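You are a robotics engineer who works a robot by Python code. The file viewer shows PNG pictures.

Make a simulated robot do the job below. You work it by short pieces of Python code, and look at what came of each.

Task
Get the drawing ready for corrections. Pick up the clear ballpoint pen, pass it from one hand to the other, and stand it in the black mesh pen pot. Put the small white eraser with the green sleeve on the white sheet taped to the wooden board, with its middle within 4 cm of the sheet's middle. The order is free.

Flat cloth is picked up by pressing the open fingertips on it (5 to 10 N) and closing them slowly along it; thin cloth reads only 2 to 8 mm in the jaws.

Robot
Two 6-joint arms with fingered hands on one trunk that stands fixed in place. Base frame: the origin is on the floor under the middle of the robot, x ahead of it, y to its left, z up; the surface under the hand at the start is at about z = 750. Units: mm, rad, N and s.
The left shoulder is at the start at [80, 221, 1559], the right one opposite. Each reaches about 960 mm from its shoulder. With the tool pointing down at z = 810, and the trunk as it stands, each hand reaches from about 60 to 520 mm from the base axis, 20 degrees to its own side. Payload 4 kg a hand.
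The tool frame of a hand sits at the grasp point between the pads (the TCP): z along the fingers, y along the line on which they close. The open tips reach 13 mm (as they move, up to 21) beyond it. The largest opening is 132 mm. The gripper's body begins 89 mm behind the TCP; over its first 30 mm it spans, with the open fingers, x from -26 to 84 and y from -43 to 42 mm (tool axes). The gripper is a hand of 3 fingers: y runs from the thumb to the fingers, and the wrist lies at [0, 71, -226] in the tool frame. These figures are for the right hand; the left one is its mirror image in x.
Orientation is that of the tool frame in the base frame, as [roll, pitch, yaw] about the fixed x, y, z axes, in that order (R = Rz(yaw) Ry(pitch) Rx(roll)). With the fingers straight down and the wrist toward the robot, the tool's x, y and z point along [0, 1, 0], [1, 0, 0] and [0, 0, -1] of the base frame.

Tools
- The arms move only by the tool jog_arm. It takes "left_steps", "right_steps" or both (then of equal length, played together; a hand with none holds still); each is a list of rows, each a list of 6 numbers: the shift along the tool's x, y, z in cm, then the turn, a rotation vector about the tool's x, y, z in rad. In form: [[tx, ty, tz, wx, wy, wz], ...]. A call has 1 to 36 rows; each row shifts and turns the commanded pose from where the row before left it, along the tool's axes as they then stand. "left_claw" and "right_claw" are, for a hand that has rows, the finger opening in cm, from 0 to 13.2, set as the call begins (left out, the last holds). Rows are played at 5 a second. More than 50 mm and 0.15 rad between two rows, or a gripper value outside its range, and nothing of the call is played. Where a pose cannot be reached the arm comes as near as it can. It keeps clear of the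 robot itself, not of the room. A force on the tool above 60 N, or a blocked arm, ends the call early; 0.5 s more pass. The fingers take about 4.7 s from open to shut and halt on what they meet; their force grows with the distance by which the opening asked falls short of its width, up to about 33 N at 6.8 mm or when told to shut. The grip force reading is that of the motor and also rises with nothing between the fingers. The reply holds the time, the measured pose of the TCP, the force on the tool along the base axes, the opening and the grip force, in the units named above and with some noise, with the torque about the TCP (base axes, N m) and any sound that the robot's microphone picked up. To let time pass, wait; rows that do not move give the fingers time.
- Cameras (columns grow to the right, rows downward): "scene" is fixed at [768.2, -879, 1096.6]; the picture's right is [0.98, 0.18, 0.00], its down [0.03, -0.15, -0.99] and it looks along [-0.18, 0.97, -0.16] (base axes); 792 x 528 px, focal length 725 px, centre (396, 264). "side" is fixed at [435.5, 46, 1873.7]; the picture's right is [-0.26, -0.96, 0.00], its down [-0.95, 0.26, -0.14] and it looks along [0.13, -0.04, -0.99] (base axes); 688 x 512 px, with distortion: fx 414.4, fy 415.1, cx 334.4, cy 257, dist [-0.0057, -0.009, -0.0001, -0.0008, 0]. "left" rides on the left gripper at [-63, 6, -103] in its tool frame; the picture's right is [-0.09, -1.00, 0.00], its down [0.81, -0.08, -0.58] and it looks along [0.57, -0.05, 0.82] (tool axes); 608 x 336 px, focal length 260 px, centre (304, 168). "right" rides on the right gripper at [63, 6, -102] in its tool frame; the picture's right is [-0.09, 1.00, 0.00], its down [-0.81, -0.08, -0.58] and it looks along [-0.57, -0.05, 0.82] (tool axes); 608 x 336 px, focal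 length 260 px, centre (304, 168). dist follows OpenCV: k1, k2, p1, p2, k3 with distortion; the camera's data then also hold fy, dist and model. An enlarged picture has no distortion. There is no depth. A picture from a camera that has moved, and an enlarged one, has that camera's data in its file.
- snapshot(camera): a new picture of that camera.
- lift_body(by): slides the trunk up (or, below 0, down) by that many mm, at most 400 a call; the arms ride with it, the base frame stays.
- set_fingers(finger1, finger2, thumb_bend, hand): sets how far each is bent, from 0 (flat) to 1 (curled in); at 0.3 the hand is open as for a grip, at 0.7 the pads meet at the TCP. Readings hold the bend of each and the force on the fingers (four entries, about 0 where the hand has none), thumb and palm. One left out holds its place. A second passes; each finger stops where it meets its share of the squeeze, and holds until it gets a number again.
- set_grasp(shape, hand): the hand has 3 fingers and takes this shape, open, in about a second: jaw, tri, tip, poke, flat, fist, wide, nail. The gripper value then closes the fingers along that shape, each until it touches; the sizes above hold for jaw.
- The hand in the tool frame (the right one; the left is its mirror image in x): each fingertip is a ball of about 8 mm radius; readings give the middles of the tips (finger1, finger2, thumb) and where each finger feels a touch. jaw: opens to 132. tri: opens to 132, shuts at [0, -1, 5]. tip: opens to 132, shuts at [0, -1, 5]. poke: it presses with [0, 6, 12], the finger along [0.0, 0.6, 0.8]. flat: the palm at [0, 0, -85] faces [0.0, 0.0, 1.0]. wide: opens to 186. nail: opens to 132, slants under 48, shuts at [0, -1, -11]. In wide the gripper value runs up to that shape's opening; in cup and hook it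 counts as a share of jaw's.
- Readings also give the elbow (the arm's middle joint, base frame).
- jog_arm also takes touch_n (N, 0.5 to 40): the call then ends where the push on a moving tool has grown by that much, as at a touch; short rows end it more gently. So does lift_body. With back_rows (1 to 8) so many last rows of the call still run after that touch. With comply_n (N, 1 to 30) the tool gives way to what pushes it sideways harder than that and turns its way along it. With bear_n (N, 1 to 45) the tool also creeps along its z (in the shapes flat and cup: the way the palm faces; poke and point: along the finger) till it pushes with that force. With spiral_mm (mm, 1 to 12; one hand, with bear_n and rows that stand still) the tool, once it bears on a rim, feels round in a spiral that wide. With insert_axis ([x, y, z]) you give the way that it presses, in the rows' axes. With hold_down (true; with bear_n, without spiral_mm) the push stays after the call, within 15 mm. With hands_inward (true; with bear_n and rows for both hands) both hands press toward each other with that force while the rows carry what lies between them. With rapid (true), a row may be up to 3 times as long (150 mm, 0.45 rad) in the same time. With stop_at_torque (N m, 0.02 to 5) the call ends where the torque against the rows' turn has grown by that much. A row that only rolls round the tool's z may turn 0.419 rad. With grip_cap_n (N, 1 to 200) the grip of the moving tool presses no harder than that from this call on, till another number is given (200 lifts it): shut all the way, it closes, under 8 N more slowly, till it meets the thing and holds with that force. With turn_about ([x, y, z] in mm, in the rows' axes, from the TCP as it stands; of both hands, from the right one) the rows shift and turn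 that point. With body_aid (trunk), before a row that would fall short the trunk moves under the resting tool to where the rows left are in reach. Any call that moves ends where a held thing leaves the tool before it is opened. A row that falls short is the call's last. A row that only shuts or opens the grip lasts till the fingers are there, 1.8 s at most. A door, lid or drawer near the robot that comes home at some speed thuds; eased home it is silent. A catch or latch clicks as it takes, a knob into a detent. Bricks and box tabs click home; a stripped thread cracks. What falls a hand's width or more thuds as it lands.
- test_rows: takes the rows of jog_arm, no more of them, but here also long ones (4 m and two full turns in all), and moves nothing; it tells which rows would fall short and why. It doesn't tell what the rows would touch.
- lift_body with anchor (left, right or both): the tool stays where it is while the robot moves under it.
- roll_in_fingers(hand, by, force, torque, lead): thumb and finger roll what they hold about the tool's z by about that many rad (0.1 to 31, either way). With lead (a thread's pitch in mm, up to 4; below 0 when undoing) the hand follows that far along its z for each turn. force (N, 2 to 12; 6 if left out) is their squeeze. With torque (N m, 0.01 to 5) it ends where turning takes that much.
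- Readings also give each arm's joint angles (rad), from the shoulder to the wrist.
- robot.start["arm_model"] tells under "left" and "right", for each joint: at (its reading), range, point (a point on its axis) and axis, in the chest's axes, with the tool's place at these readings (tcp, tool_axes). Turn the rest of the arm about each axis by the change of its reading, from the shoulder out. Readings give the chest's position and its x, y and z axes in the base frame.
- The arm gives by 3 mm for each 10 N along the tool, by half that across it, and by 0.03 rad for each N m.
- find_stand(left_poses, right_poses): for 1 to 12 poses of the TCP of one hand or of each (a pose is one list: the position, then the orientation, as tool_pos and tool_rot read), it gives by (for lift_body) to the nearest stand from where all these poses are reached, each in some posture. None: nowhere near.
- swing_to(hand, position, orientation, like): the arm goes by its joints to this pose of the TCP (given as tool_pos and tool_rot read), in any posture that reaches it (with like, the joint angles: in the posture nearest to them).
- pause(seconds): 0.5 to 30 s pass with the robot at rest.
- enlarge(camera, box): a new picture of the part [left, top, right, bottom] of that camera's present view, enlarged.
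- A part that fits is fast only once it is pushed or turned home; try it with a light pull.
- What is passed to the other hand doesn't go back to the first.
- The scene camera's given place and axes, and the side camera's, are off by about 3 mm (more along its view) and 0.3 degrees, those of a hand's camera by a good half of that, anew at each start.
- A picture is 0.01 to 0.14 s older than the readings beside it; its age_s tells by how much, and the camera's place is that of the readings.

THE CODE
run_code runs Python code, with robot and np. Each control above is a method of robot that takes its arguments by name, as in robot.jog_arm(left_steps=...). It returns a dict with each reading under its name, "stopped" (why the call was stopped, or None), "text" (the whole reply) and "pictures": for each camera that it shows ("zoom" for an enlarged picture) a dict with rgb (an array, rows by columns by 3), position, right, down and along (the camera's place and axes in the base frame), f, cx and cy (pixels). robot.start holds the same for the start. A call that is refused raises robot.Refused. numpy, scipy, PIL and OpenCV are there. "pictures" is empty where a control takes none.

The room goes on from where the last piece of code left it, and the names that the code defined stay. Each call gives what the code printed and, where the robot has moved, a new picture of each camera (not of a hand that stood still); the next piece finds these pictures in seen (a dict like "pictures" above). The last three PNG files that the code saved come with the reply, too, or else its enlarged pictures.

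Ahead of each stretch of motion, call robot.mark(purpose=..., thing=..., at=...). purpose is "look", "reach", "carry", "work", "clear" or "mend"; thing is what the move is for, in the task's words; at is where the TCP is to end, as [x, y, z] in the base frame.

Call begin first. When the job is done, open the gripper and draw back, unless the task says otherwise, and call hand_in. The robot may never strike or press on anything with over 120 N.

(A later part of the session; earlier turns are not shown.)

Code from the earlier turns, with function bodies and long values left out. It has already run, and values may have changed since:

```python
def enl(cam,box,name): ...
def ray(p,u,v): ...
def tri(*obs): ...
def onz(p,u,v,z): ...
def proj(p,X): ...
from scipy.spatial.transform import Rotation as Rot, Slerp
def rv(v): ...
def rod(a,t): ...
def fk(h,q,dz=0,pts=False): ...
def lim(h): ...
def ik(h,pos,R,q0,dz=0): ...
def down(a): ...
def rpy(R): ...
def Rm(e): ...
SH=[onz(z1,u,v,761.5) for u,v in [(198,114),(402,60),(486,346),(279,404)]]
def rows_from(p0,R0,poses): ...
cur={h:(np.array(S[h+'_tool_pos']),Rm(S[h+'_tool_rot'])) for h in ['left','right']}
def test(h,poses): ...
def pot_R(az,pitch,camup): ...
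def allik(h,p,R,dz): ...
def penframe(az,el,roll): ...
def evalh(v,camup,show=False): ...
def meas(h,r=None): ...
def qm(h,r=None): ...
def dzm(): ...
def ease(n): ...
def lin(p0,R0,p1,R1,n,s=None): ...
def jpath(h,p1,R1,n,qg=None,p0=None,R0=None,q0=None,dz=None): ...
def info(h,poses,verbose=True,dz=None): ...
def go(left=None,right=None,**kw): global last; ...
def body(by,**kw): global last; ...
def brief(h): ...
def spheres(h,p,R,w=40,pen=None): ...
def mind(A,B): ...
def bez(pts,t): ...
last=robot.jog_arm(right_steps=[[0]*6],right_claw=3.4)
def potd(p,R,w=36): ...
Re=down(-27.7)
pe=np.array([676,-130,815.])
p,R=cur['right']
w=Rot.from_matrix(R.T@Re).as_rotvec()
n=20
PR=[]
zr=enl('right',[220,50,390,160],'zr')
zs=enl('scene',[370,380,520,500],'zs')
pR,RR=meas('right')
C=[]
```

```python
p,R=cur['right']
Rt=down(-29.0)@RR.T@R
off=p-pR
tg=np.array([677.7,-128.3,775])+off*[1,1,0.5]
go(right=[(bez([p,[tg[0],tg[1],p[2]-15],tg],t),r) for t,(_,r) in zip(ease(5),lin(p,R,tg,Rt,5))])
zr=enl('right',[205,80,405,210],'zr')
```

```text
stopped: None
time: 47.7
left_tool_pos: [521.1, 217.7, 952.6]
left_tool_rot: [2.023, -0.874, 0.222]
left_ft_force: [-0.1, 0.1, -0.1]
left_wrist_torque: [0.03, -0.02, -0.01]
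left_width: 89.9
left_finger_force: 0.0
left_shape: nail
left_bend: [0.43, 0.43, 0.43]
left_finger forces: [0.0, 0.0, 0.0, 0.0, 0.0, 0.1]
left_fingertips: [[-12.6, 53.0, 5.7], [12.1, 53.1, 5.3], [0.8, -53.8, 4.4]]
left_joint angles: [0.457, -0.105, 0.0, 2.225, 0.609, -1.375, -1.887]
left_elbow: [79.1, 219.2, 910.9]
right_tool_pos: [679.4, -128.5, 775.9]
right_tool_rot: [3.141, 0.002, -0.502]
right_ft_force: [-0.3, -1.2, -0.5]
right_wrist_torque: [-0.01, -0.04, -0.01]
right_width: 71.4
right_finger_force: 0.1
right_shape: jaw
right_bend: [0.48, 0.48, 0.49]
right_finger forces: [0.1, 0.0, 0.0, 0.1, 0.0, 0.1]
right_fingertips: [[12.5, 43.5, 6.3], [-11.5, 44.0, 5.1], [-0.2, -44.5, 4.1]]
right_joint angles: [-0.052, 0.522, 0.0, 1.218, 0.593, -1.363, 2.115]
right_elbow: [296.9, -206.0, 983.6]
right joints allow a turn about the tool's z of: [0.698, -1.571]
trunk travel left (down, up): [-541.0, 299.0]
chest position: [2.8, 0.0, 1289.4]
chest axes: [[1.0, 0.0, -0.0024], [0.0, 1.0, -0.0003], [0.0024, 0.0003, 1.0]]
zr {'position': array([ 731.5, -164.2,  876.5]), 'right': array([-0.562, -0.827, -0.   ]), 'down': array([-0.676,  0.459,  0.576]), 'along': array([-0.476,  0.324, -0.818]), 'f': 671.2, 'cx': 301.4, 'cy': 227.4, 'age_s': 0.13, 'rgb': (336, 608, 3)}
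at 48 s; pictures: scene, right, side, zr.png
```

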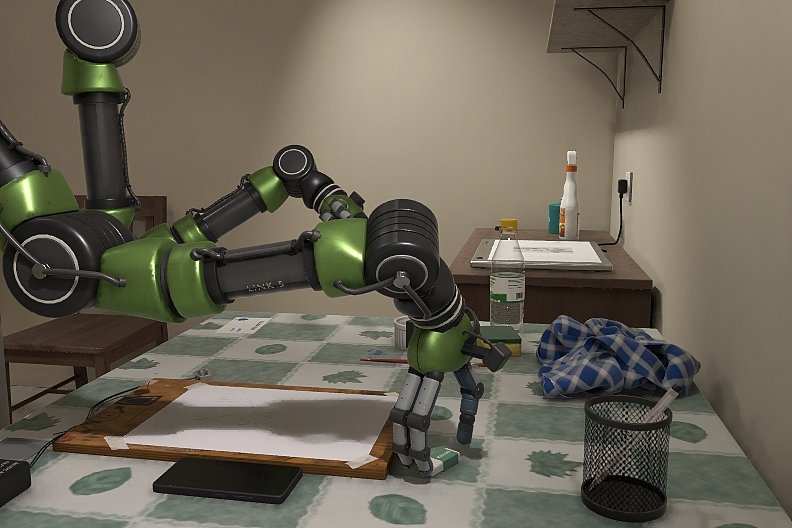

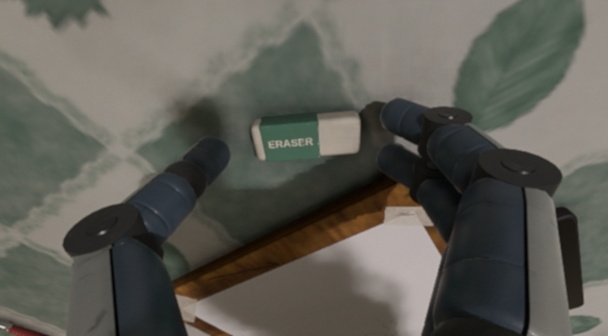

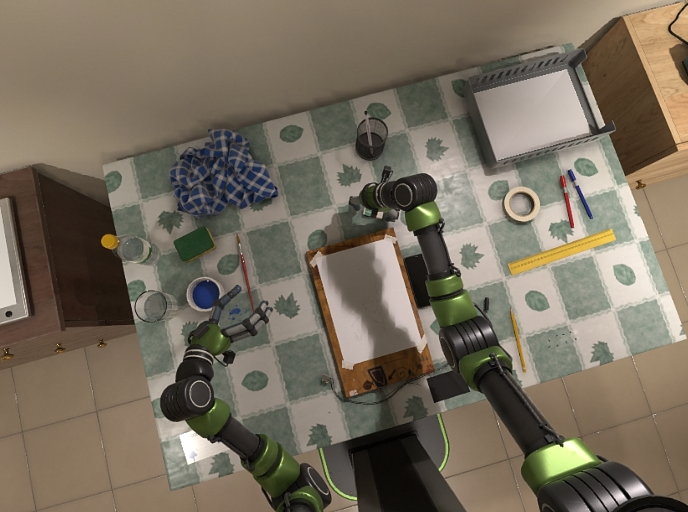

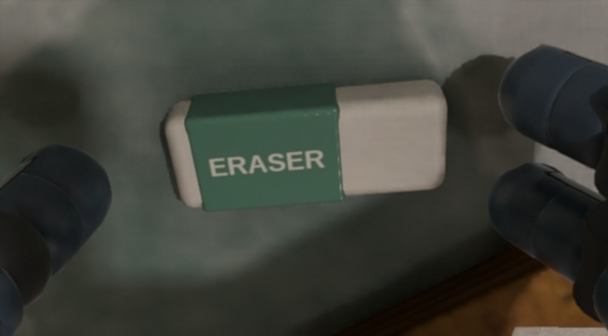

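```python
pR,RR=meas('right')
T=np.array([RR.T@(onz(zr,*a,762.8)-pR) for a in [(339,108),(343,201),(185,120),(204,211)]]);print(T,T.mean(0))
dx=T.mean(0)[0]
p,R=cur['right']
tg=p+RR[:,0]*np.clip(dx,-2.5,2.5)+[0,0,761.5-pR[2]]
ps=[(p+(tg-p)*np.array([min(1,t*2),min(1,t*2),t]),R) for t in [.25,.45,.6,.74,.87,1]]
go(right=ps,touch_n=2.5)
zr=enl('right',[205,80,405,210],'zr')
zs=enl('scene',[380,410,500,500],'zs')
```

```text
[[  9.282   8.041  13.086]
 [-11.144   7.568  13.127]
 [  9.57  -20.66   13.069]
 [-10.888 -20.762  13.109]] [-0.795 -6.453 13.098]
stopped: stopped in row 6 (right hand): the force on the tool changed by as much as was asked; the commanded pose now lies on the row's line, as far along as the tool got
time: 49.5
left_tool_pos: [521.3, 217.7, 952.5]
left_tool_rot: [2.023, -0.874, 0.222]
left_ft_force: [0.4, -0.2, 0.2]
left_wrist_torque: [-0.01, -0.02, 0.01]
left_width: 89.9
left_finger_force: 0.0
left_shape: nail
left_bend: [0.43, 0.43, 0.43]
left_finger forces: [0.0, 0.0, 0.0, 0.1, 0.0, 0.0]
left_fingertips: [[-12.6, 53.0, 5.7], [12.1, 53.1, 5.3], [0.8, -53.8, 4.4]]
left_joint angles: [0.457, -0.103, 0.0, 2.225, 0.607, -1.375, -1.887]
left_elbow: [79.1, 219.2, 910.9]
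right_tool_pos: [678.9, -128.2, 763.5]
right_tool_rot: [3.139, 0.002, -0.502]
right_ft_force: [0.0, -0.2, 0.4]
right_wrist_torque: [0.01, -0.02, -0.01]
right_width: 71.9
right_finger_force: 0.1
right_shape: jaw
right_bend: [0.48, 0.48, 0.49]
right_finger forces: [0.3, 0.0, 0.1, 0.0, 0.0, 0.0]
right_fingertips: [[12.5, 44.5, 5.1], [-11.5, 44.0, 5.1], [-0.2, -44.5, 4.1]]
right_joint angles: [-0.054, 0.52, 0.0, 1.19, 0.595, -1.337, 2.098]
right_elbow: [298.6, -210.7, 984.0]
right joints allow a turn about the tool's z of: [0.698, -1.396]
trunk travel left (down, up): [-541.0, 299.0]
chest position: [2.9, -0.1, 1289.4]
chest axes: [[1.0, 0.0, -0.0025], [0.0, 1.0, -0.0003], [0.0025, 0.0003, 1.0]]
stopped in row 6 (right hand): the force on the tool changed by as much as was asked; the commanded pose now lies on the row's line, as far along as the tool got
zr {'position': array([ 731.3, -163.9,  866.5]), 'right': array([-0.562, -0.827,  0.001]), 'down': array([-0.675,  0.461,  0.576]), 'along': array([-0.477,  0.323, -0.818]), 'f': 671.2, 'cx': 301.4, 'cy': 227.4, 'age_s': 0.13, 'rgb': (336, 608, 3)}
zs {'position': array([ 768.2, -879. , 1096.6]), 'right': array([0.984, 0.181, 0.   ]), 'down': array([ 0.028, -0.153, -0.988]), 'along': array([-0.178,  0.972, -0.155]), 'f': 4255.3, 'cx': 137.9, 'cy': -856.5, 'age_s': 0.135, 'rgb': (528, 792, 3)}
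at 50 s; pictures: scene, right, side, zr.png, zs.png
```

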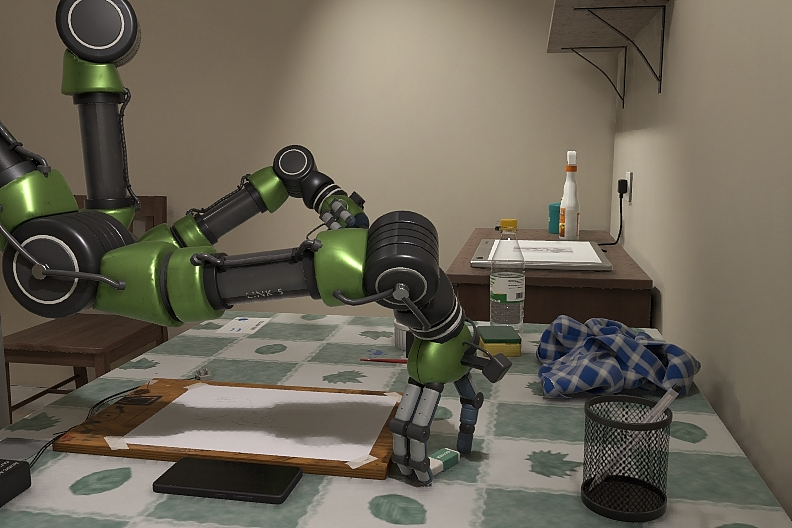

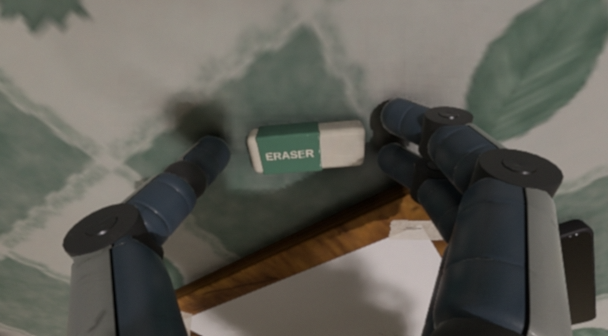

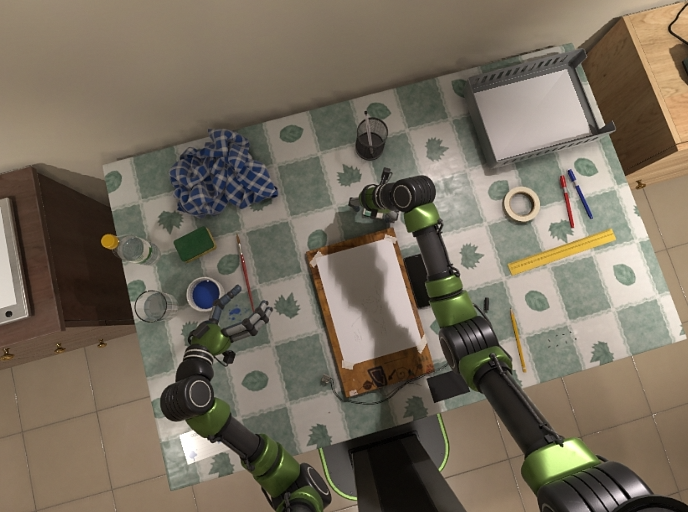

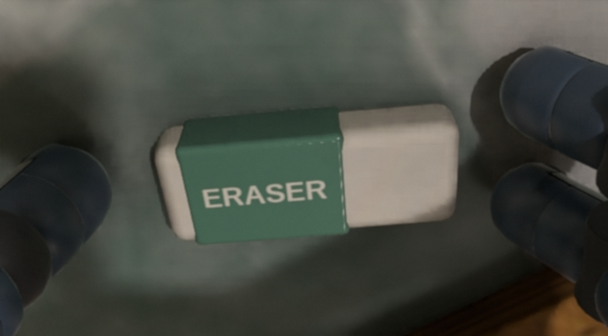

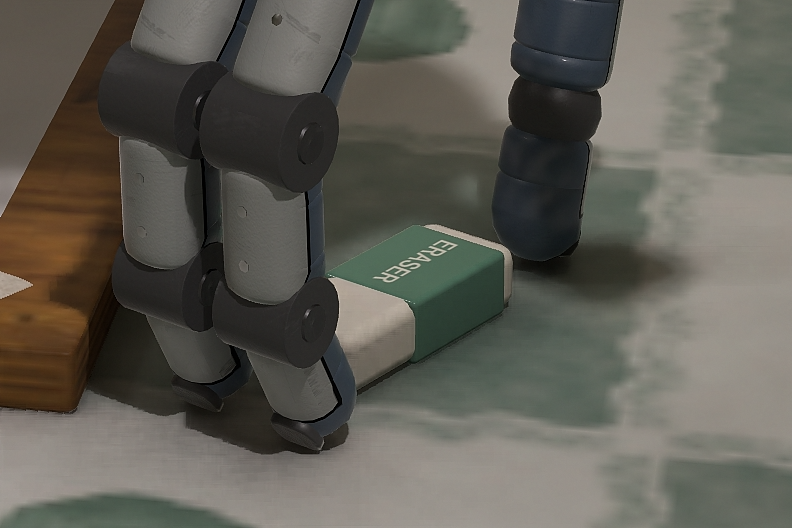

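```python
last=robot.jog_arm(right_steps=[[0]*6]*2,right_claw=0,grip_cap_n=6);brief('right')
zr=enl('right',[205,80,405,210],'zr')
zs=enl('scene',[380,410,500,500],'zs')
```

```text
right None {'tool_pos': [678.9, -128.2, 763.6], 'tool_rot': [3.141, 0.002, -0.502], 'ft_force': [-0.7, 0.2, -0.9], 'mean force': [0.0, 0.05, 0.32], 'wrist_torque': [-0.04, 0.04, -0.01], 'width': 50.2, 'finger_force': 6.3, 'bend': [0.54, 0.54, 0.55], 'finger forces': [2.2, 3.6, 0.0, 0.0, 6.0, 0.1], 'fingertips': [[12.5, 33.7, 4.6], [-11.9, 35.2, 5.1], [-0.3, -33.2, 4.1]], 'touch': [[7.9, 28.7, 5.4], [-11.0, 28.7, 5.7], [0.1, -26.0, 4.2]], 'joint angles': [-0.054, 0.52, 0.0, 1.19, 0.597, -1.337, 2.098]}
zr {'position': array([ 731.2, -164. ,  866.6]), 'right': array([-0.562, -0.827, -0.   ]), 'down': array([-0.676,  0.46 ,  0.576]), 'along': array([-0.476,  0.324, -0.817]), 'f': 671.2, 'cx': 301.4, 'cy': 227.4, 'age_s': 0.134, 'rgb': (336, 608, 3)}
zs {'position': array([ 768.2, -879. , 1096.6]), 'right': array([0.984, 0.181, 0.   ]), 'down': array([ 0.028, -0.153, -0.988]), 'along': array([-0.178,  0.972, -0.155]), 'f': 4255.3, 'cx': 137.9, 'cy': -856.5, 'age_s': 0.105, 'rgb': (528, 792, 3)}
at 51 s; pictures: scene, right, side, zr.png, zs.png
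```

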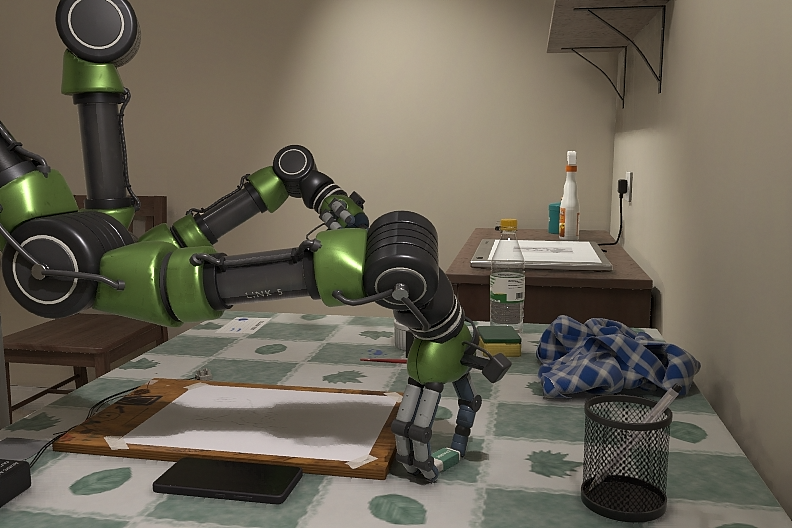

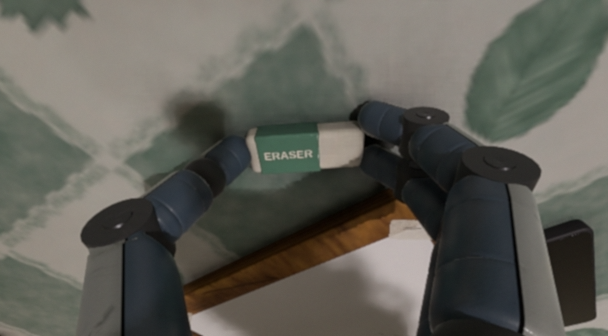

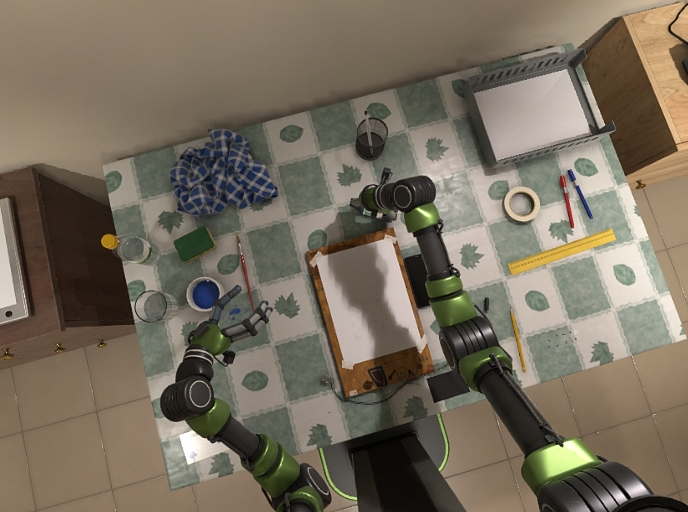

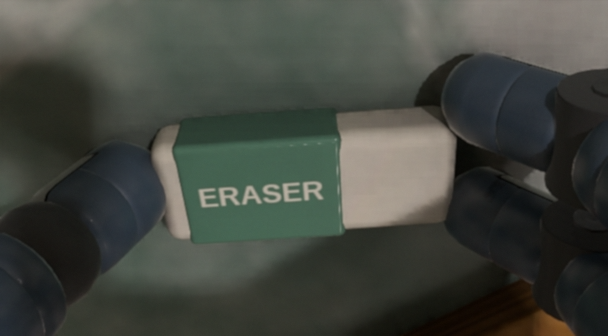

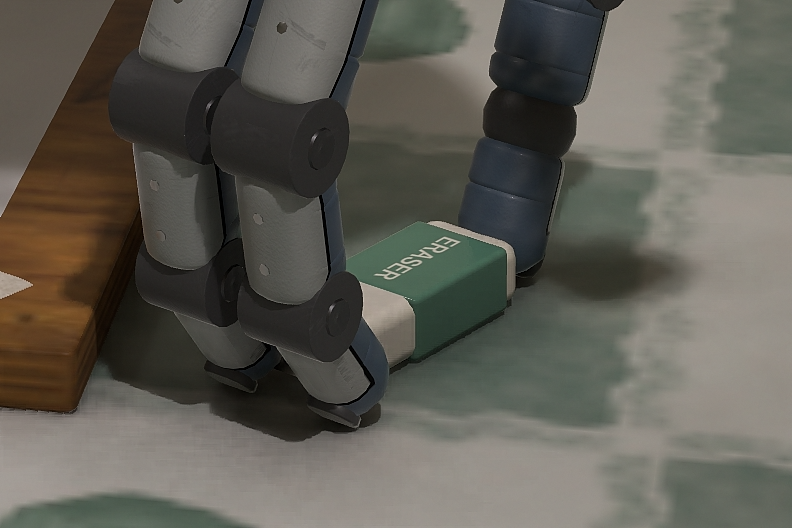

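```python
cur['right']=meas('right');p,R=cur['right']
tg=np.array([450.5,-52,786.]);Rt=down(-20)
n=17
PR=[(bez([p,p+[0,0,85],tg+[0,0,70],tg],t),r) for t,(_,r) in zip(ease(n),lin(p,R,tg,Rt,n,s=ease(n)**1.3))]
info('right',PR);t=test('right',PR+[(tg-[0,0,14],Rt)]);print(t)
if t.startswith('every'):
    robot.mark(purpose='carry',thing='small white eraser with the green sleeve',at=[450,-52,775])
    go(right=PR)
    zr=enl('right',[205,80,405,210],'zr')
    zs=enl('scene',[200,350,350,460],'zs')
```

```text
right n 17 max step mm 32.5514476534727 rad 0.015065456276453512
[ 679. -128.  766.] [-0.  0. -1.] [-0.05  0.53  1.17  0.6  -1.33  2.09] 0.0 0.68
[ 678. -128.  772.] [-0.  0. -1.] [-0.05  0.53  1.19  0.6  -1.35  2.1 ] 0.0 0.66
[ 675. -127.  782.] [-0.  0. -1.] [-0.06  0.52  1.23  0.59 -1.38  2.12] 0.0 0.63
[ 667. -124.  794.] [-0.  0. -1.] [-0.06  0.5   1.29  0.59 -1.42  2.14] 0.0 0.59
[ 654. -120.  806.] [-0.  0. -1.] [-0.07  0.47  1.38  0.58 -1.46  2.18] 0.0 0.55
[ 635. -113.  817.] [-0.  0. -1.] [-0.08  0.43  1.48  0.58 -1.51  2.21] 0.0 0.5
[ 609. -105.  826.] [-0.  0. -1.] [-0.1   0.37  1.6   0.57 -1.55  2.25] 0.0 0.46
[580. -95. 831.] [-0.  0. -1.] [-0.13  0.31  1.71  0.57 -1.59  2.29] 0.0 0.42
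[549. -85. 833.] [-0.  0. -1.] [-0.16  0.24  1.81  0.56 -1.61  2.32] 0.0 0.4
[520. -75. 832.] [-0.  0. -1.] [-0.19  0.17  1.9   0.56 -1.62  2.34] 0.0 0.39
[495. -67. 827.] [-0.  0. -1.] [-0.22  0.11  1.96  0.55 -1.61  2.35] 0.0 0.4
[475. -60. 819.] [-0.  0. -1.] [-0.25  0.06  2.    0.54 -1.59  2.35] 0.0 0.41
[462. -56. 810.] [-0.  0. -1.] [-0.27  0.03  2.01  0.54 -1.57  2.35] 0.0 0.44
[455. -53. 801.] [-0.  0. -1.] [-0.28  0.    2.01  0.54 -1.55  2.34] 0.0 0.46
[451. -52. 793.] [-0.  0. -1.] [-0.29 -0.01  2.    0.54 -1.53  2.32] 0.0 0.48
[451. -52. 788.] [-0.  0. -1.] [-0.29 -0.01  1.99  0.54 -1.52  2.31] 0.0 0.49
[450. -52. 786.] [ 0. -0. -1.] [-0.29 -0.02  1.99  0.54 -1.52  2.3 ] 0.0 0.49
every row is in reach
right fingertips at the last pose, as now bent (base frame): [[450.0, -88.0, 766.0], [427.0, -80.0, 766.0], [462.0, -21.0, 767.0]]
stopped: None
time: 55.1
left_tool_pos: [521.1, 217.9, 952.6]
left_tool_rot: [2.023, -0.874, 0.222]
left_ft_force: [-0.3, 0.7, 0.5]
left_wrist_torque: [-0.02, -0.02, -0.01]
left_width: 89.9
left_finger_force: 0.1
left_shape: nail
left_bend: [0.43, 0.43, 0.43]
left_finger forces: [0.0, 0.0, 0.0, 0.1, 0.0, 0.0]
left_fingertips: [[-12.6, 53.0, 5.7], [12.1, 53.1, 5.3], [0.8, -53.8, 4.4]]
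left_joint angles: [0.457, -0.103, 0.0, 2.224, 0.607, -1.375, -1.887]
left_elbow: [78.3, 221.5, 911.2]
right_tool_pos: [448.2, -50.2, 784.8]
right_tool_rot: [-3.138, 0.001, -0.353]
right_ft_force: [0.5, 0.4, -0.7]
right_wrist_torque: [0.01, 0.01, -0.02]
right_width: 50.2
right_finger_force: 6.1
right_shape: jaw
right_bend: [0.54, 0.54, 0.55]
right_finger forces: [2.1, 3.4, 0.1, 0.0, 5.7, 0.0]
right_fingertips: [[12.5, 33.7, 4.6], [-11.9, 35.2, 5.1], [-0.3, -33.2, 4.1]]
right_touch: [[8.1, 28.9, 5.1], [-11.3, 28.0, 5.0], [0.2, -26.3, 3.4]]
right_joint angles: [-0.29, -0.024, 0.0, 1.993, 0.545, -1.51, 2.309]
right_elbow: [106.7, -209.4, 913.2]
right joints allow a turn about the tool's z of: [0.524, -0.873]
trunk travel left (down, up): [-541.0, 299.0]
chest position: [1.4, 0.3, 1288.2]
chest axes: [[1.0, 0.0, -0.0016], [0.0, 1.0, -0.0004], [0.0016, 0.0004, 1.0]]
zr {'position': array([507.7, -78.4, 886.6]), 'right': array([-0.432, -0.902, -0.003]), 'down': array([-0.738,  0.351,  0.577]), 'along': array([-0.519,  0.251, -0.817]), 'f': 671.2, 'cx': 301.4, 'cy': 227.4, 'age_s': 0.111, 'rgb': (336, 608, 3)}
zs {'position': array([ 768.2, -879. , 1096.6]), 'right': array([0.984, 0.181, 0.   ]), 'down': array([ 0.028, -0.153, -0.988]), 'along': array([-0.178,  0.972, -0.155]), 'f': 3481.6, 'cx': 976.8, 'cy': -412.8, 'age_s': 0.116, 'rgb': (528, 792, 3)}
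at 55 s; pictures: scene, right, side, zr.png, zs.png
```

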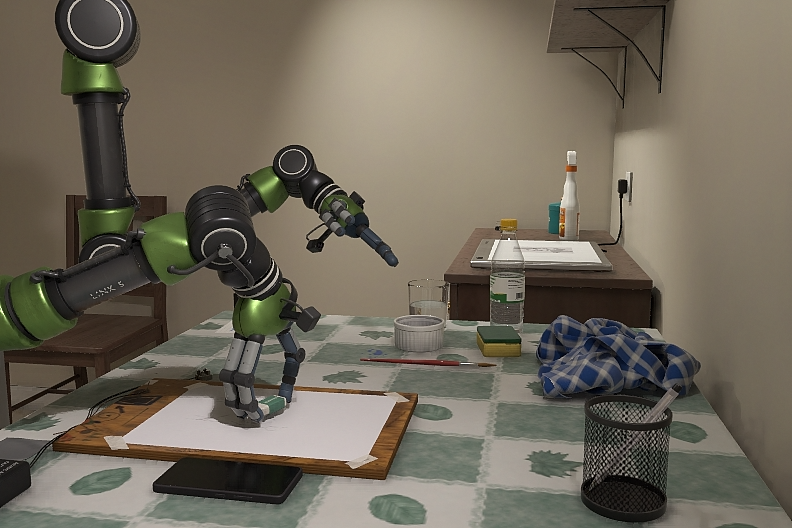

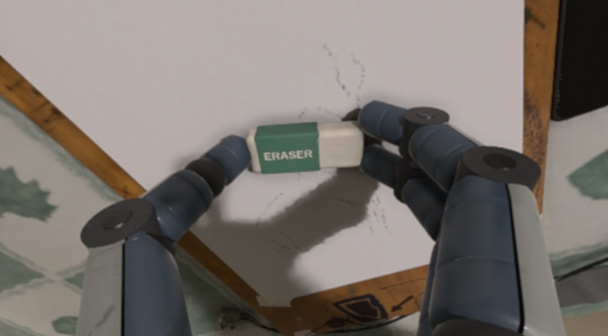

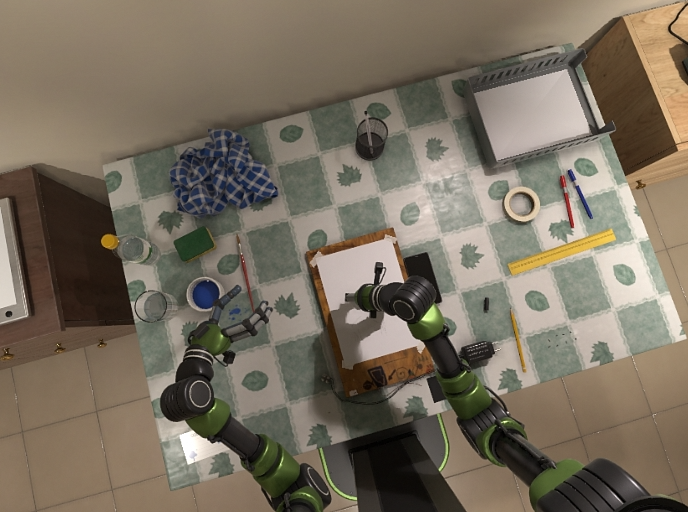

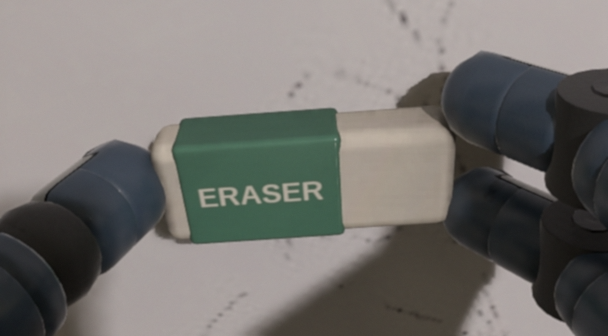

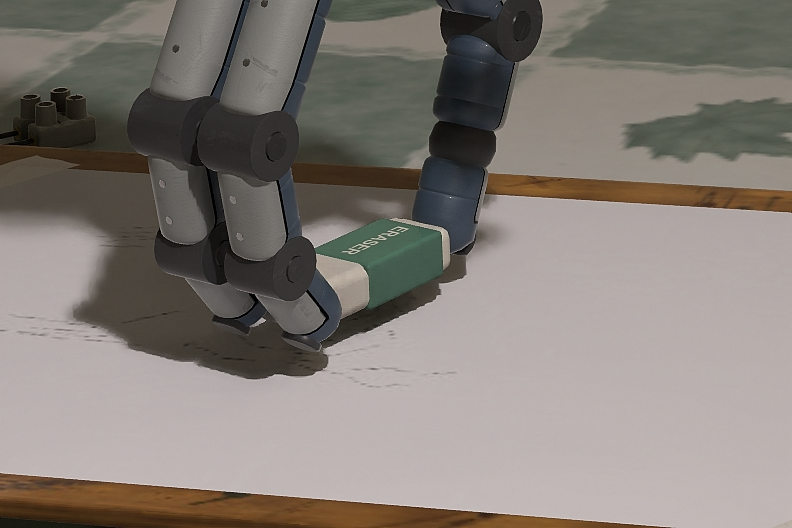

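```python
p,R=cur['right'];d=meas('right')[0][2]-772
go(right=lin(p,R,p+[1,-1,-d],R,5,s=[.3,.52,.7,.86,1]),touch_n=2)
if last['right_tool_pos'][2]<777.5:
    p,R=cur['right'];park=np.array([540,-215,920.])
    PR=[(bez([p,p+[0,0,110],park],t),R) for t in ease(12)]
    info('right',PR,False);t=test('right',PR);print(t)
    robot.mark(purpose='clear',thing='small white eraser with the green sleeve',at=[540,-215,920])
    last=robot.jog_arm(right_steps=[[0]*6],right_claw=7.2);brief('right')
    if t.startswith('every') and last['right_width']>64:
        go(right=PR,right_claw=13.2)
        zf=enl('side',[295,215,445,405],'zf')
        zg=enl('scene',[40,345,440,505],'zg')
        zh=enl('scene',[540,385,720,528],'zh')
```

```text
stopped: stopped in row 5 (right hand): the force on the tool changed by as much as was asked; the commanded pose now lies on the row's line, as far along as the tool got
time: 56.6
left_tool_pos: [521.3, 217.9, 952.4]
left_tool_rot: [2.023, -0.874, 0.222]
left_ft_force: [0.0, -0.7, 0.5]
left_wrist_torque: [-0.05, 0.01, -0.01]
left_width: 89.9
left_finger_force: 0.1
left_shape: nail
left_bend: [0.43, 0.43, 0.43]
left_finger forces: [0.0, 0.0, 0.0, 0.0, 0.0, 0.0]
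left_fingertips: [[-12.6, 53.0, 5.7], [12.1, 53.1, 5.3], [0.8, -53.8, 4.4]]
left_joint angles: [0.457, -0.103, 0.0, 2.222, 0.607, -1.375, -1.887]
left_elbow: [78.3, 221.5, 911.2]
right_tool_pos: [450.2, -51.3, 777.0]
right_tool_rot: [-3.138, 0.001, -0.353]
right_ft_force: [-0.1, 0.4, 0.1]
right_wrist_torque: [0.03, 0.0, -0.01]
right_width: 50.6
right_finger_force: 6.2
right_shape: jaw
right_bend: [0.54, 0.54, 0.55]
right_finger forces: [2.2, 3.3, 0.0, 0.0, 5.9, 0.1]
right_fingertips: [[12.5, 33.7, 4.6], [-11.9, 34.3, 5.3], [-0.3, -33.2, 4.1]]
right_touch: [[8.1, 29.4, 5.0], [-11.3, 27.4, 4.2], [0.6, -26.1, 4.7]]
right_joint angles: [-0.288, -0.028, 0.0, 1.976, 0.545, -1.491, 2.297]
right_elbow: [104.8, -212.8, 914.5]
right joints allow a turn about the tool's z of: [0.524, -0.873]
trunk travel left (down, up): [-541.0, 299.0]
chest position: [1.6, 0.3, 1288.2]
chest axes: [[1.0, 0.0, -0.0017], [0.0, 1.0, -0.0004], [0.0017, 0.0004, 1.0]]
stopped in row 5 (right hand): the force on the tool changed by as much as was asked; the commanded pose now lies on the row's line, as far along as the tool got
right n 12 max step mm 33.311997690527036 rad 0.0
every row is in reach
right fingertips at the last pose, as now bent (base frame): [[540.0, -252.0, 915.0], [517.0, -244.0, 915.0], [552.0, -185.0, 916.0]]
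right None {'tool_pos': [449.8, -51.4, 776.7], 'tool_rot': [-3.138, 0.001, -0.353], 'ft_force': [-0.4, -0.3, 1.0], 'mean force': [-0.1, 0.16, 0.54], 'wrist_torque': [-0.01, 0.02, 0.04], 'width': 71.6, 'finger_force': 0.1, 'bend': [0.48, 0.48, 0.48], 'finger forces': [0.1, 0.0, 0.1, 0.1, 0.0, 0.0], 'fingertips': [[11.4, 45.6, 5.3], [-11.7, 43.9, 4.4], [0.0, -44.8, 4.8]], 'joint angles': [-0.288, -0.03, 0.0, 1.976, 0.545, -1.491, 2.297]}
stopped: None
time: 61.4
left_tool_pos: [521.1, 217.4, 952.7]
left_tool_rot: [2.023, -0.874, 0.222]
left_ft_force: [0.3, 0.1, 0.1]
left_wrist_torque: [0.0, -0.02, -0.02]
left_width: 89.9
left_finger_force: 0.1
left_shape: nail
left_bend: [0.43, 0.43, 0.43]
left_finger forces: [0.1, 0.0, 0.0, 0.0, 0.0, 0.1]
left_fingertips: [[-12.6, 53.0, 5.7], [12.1, 53.1, 5.3], [0.8, -53.8, 4.4]]
left_joint angles: [0.457, -0.103, 0.0, 2.225, 0.607, -1.375, -1.887]
left_elbow: [80.2, 219.7, 911.5]
right_tool_pos: [539.6, -215.4, 920.0]
right_tool_rot: [-3.137, 0.003, -0.353]
right_ft_force: [0.3, -0.2, 0.2]
right_wrist_torque: [-0.02, 0.01, -0.01]
right_width: 131.2
right_finger_force: 0.1
right_shape: jaw
right_bend: [0.3, 0.3, 0.29]
right_finger forces: [0.0, 0.1, 0.0, 0.0, 0.0, 0.0]
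right_fingertips: [[11.5, 72.7, 5.1], [-12.2, 74.4, 4.7], [0.1, -75.0, 4.4]]
right_joint angles: [0.143, 0.328, 0.0, 1.974, 0.766, -1.99, 2.217]
right_elbow: [237.4, -242.3, 948.2]
right joints allow a turn about the tool's z of: [1.047, 0.0]
trunk travel left (down, up): [-541.0, 299.0]
chest position: [3.1, -0.9, 1288.7]
chest axes: [[1.0, 0.0, -0.0021], [0.0, 1.0, 0.0], [0.0021, 0.0, 1.0]]
zf {'position': array([ 435.5,   46. , 1873.7]), 'right': array([-0.264, -0.964,  0.   ]), 'down': array([-0.955,  0.262, -0.14 ]), 'along': array([ 0.135, -0.037, -0.99 ]), 'f': 1111.4, 'cx': 248.0, 'cy': 112.5, 'age_s': 0.125, 'rgb': (510, 688, 3)}
zg {'position': array([ 768.2, -879. , 1096.6]), 'right': array([0.984, 0.181, 0.   ]), 'down': array([ 0.028, -0.153, -0.988]), 'along': array([-0.178,  0.972, -0.155]), 'f': 1436.2, 'cx': 704.9, 'cy': 5.3, 'age_s': 0.128, 'rgb': (528, 792, 3)}
zh {'position': array([ 768.2, -879. , 1096.6]), 'right': array([0.984, 0.181, 0.   ]), 'down': array([ 0.028, -0.153, -0.988]), 'along': array([-0.178,  0.972, -0.155]), 'f': 2678.2, 'cx': -468.0, 'cy': -446.8, 'age_s': 0.128, 'rgb': (528, 792, 3)}
at 61 s; pictures: scene, right, side, zf.png, zg.png, zh.png
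```

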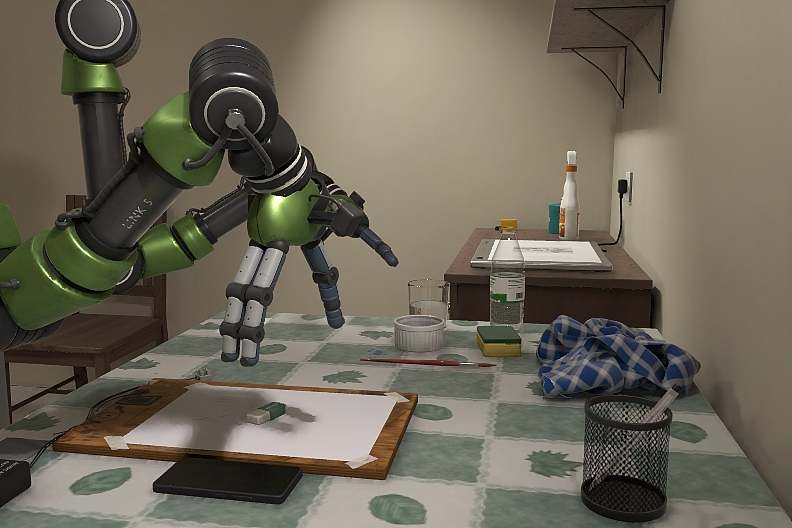

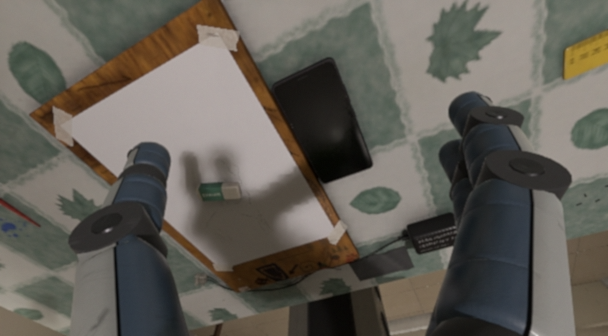

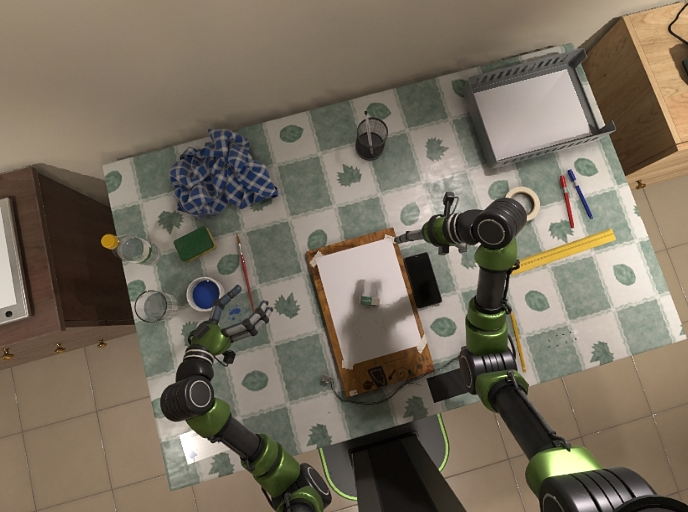

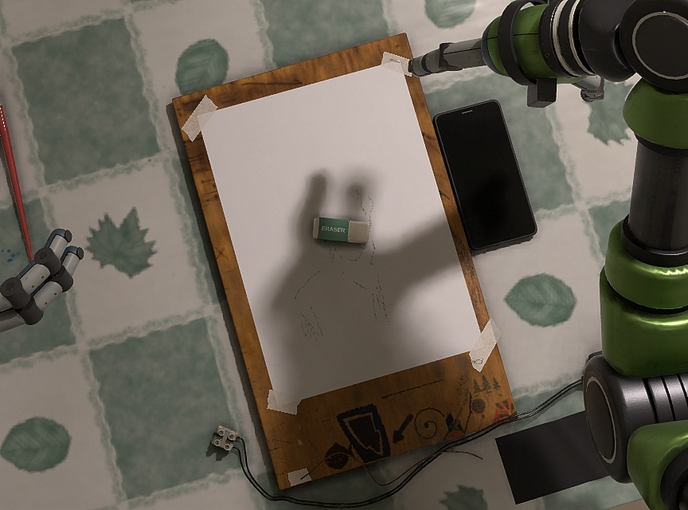

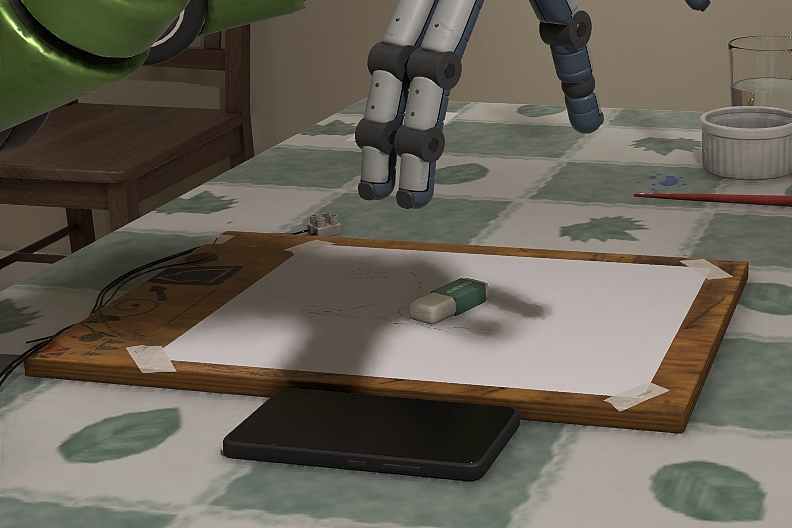

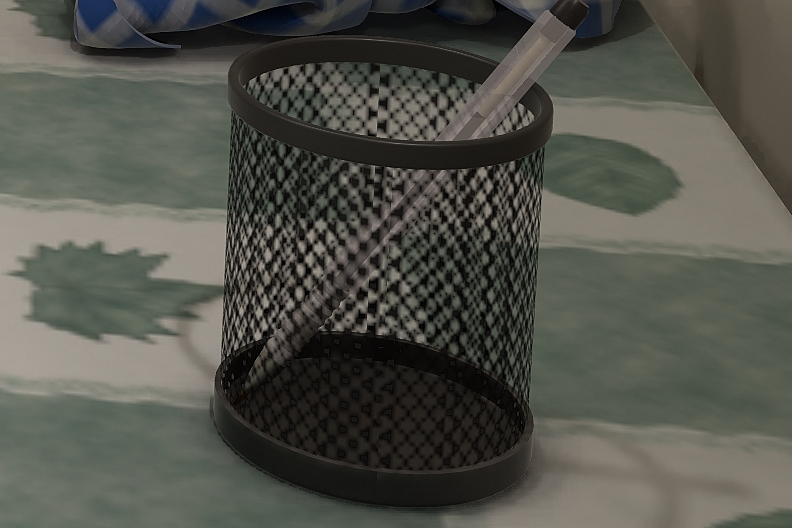

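```python
X,e=tri((zf,340,230),(zg,448,300));print(X,e,'off middle mm',np.linalg.norm((X-np.mean(SH,0))[:2]))
```

```text
[449.479 -51.578 770.145] [0.9, 0.9] off middle mm 2.4660499341196713
at 61 s; pictures: none, as the robot has not moved
```

Request:
hand_in()

```text
Handed in.
```

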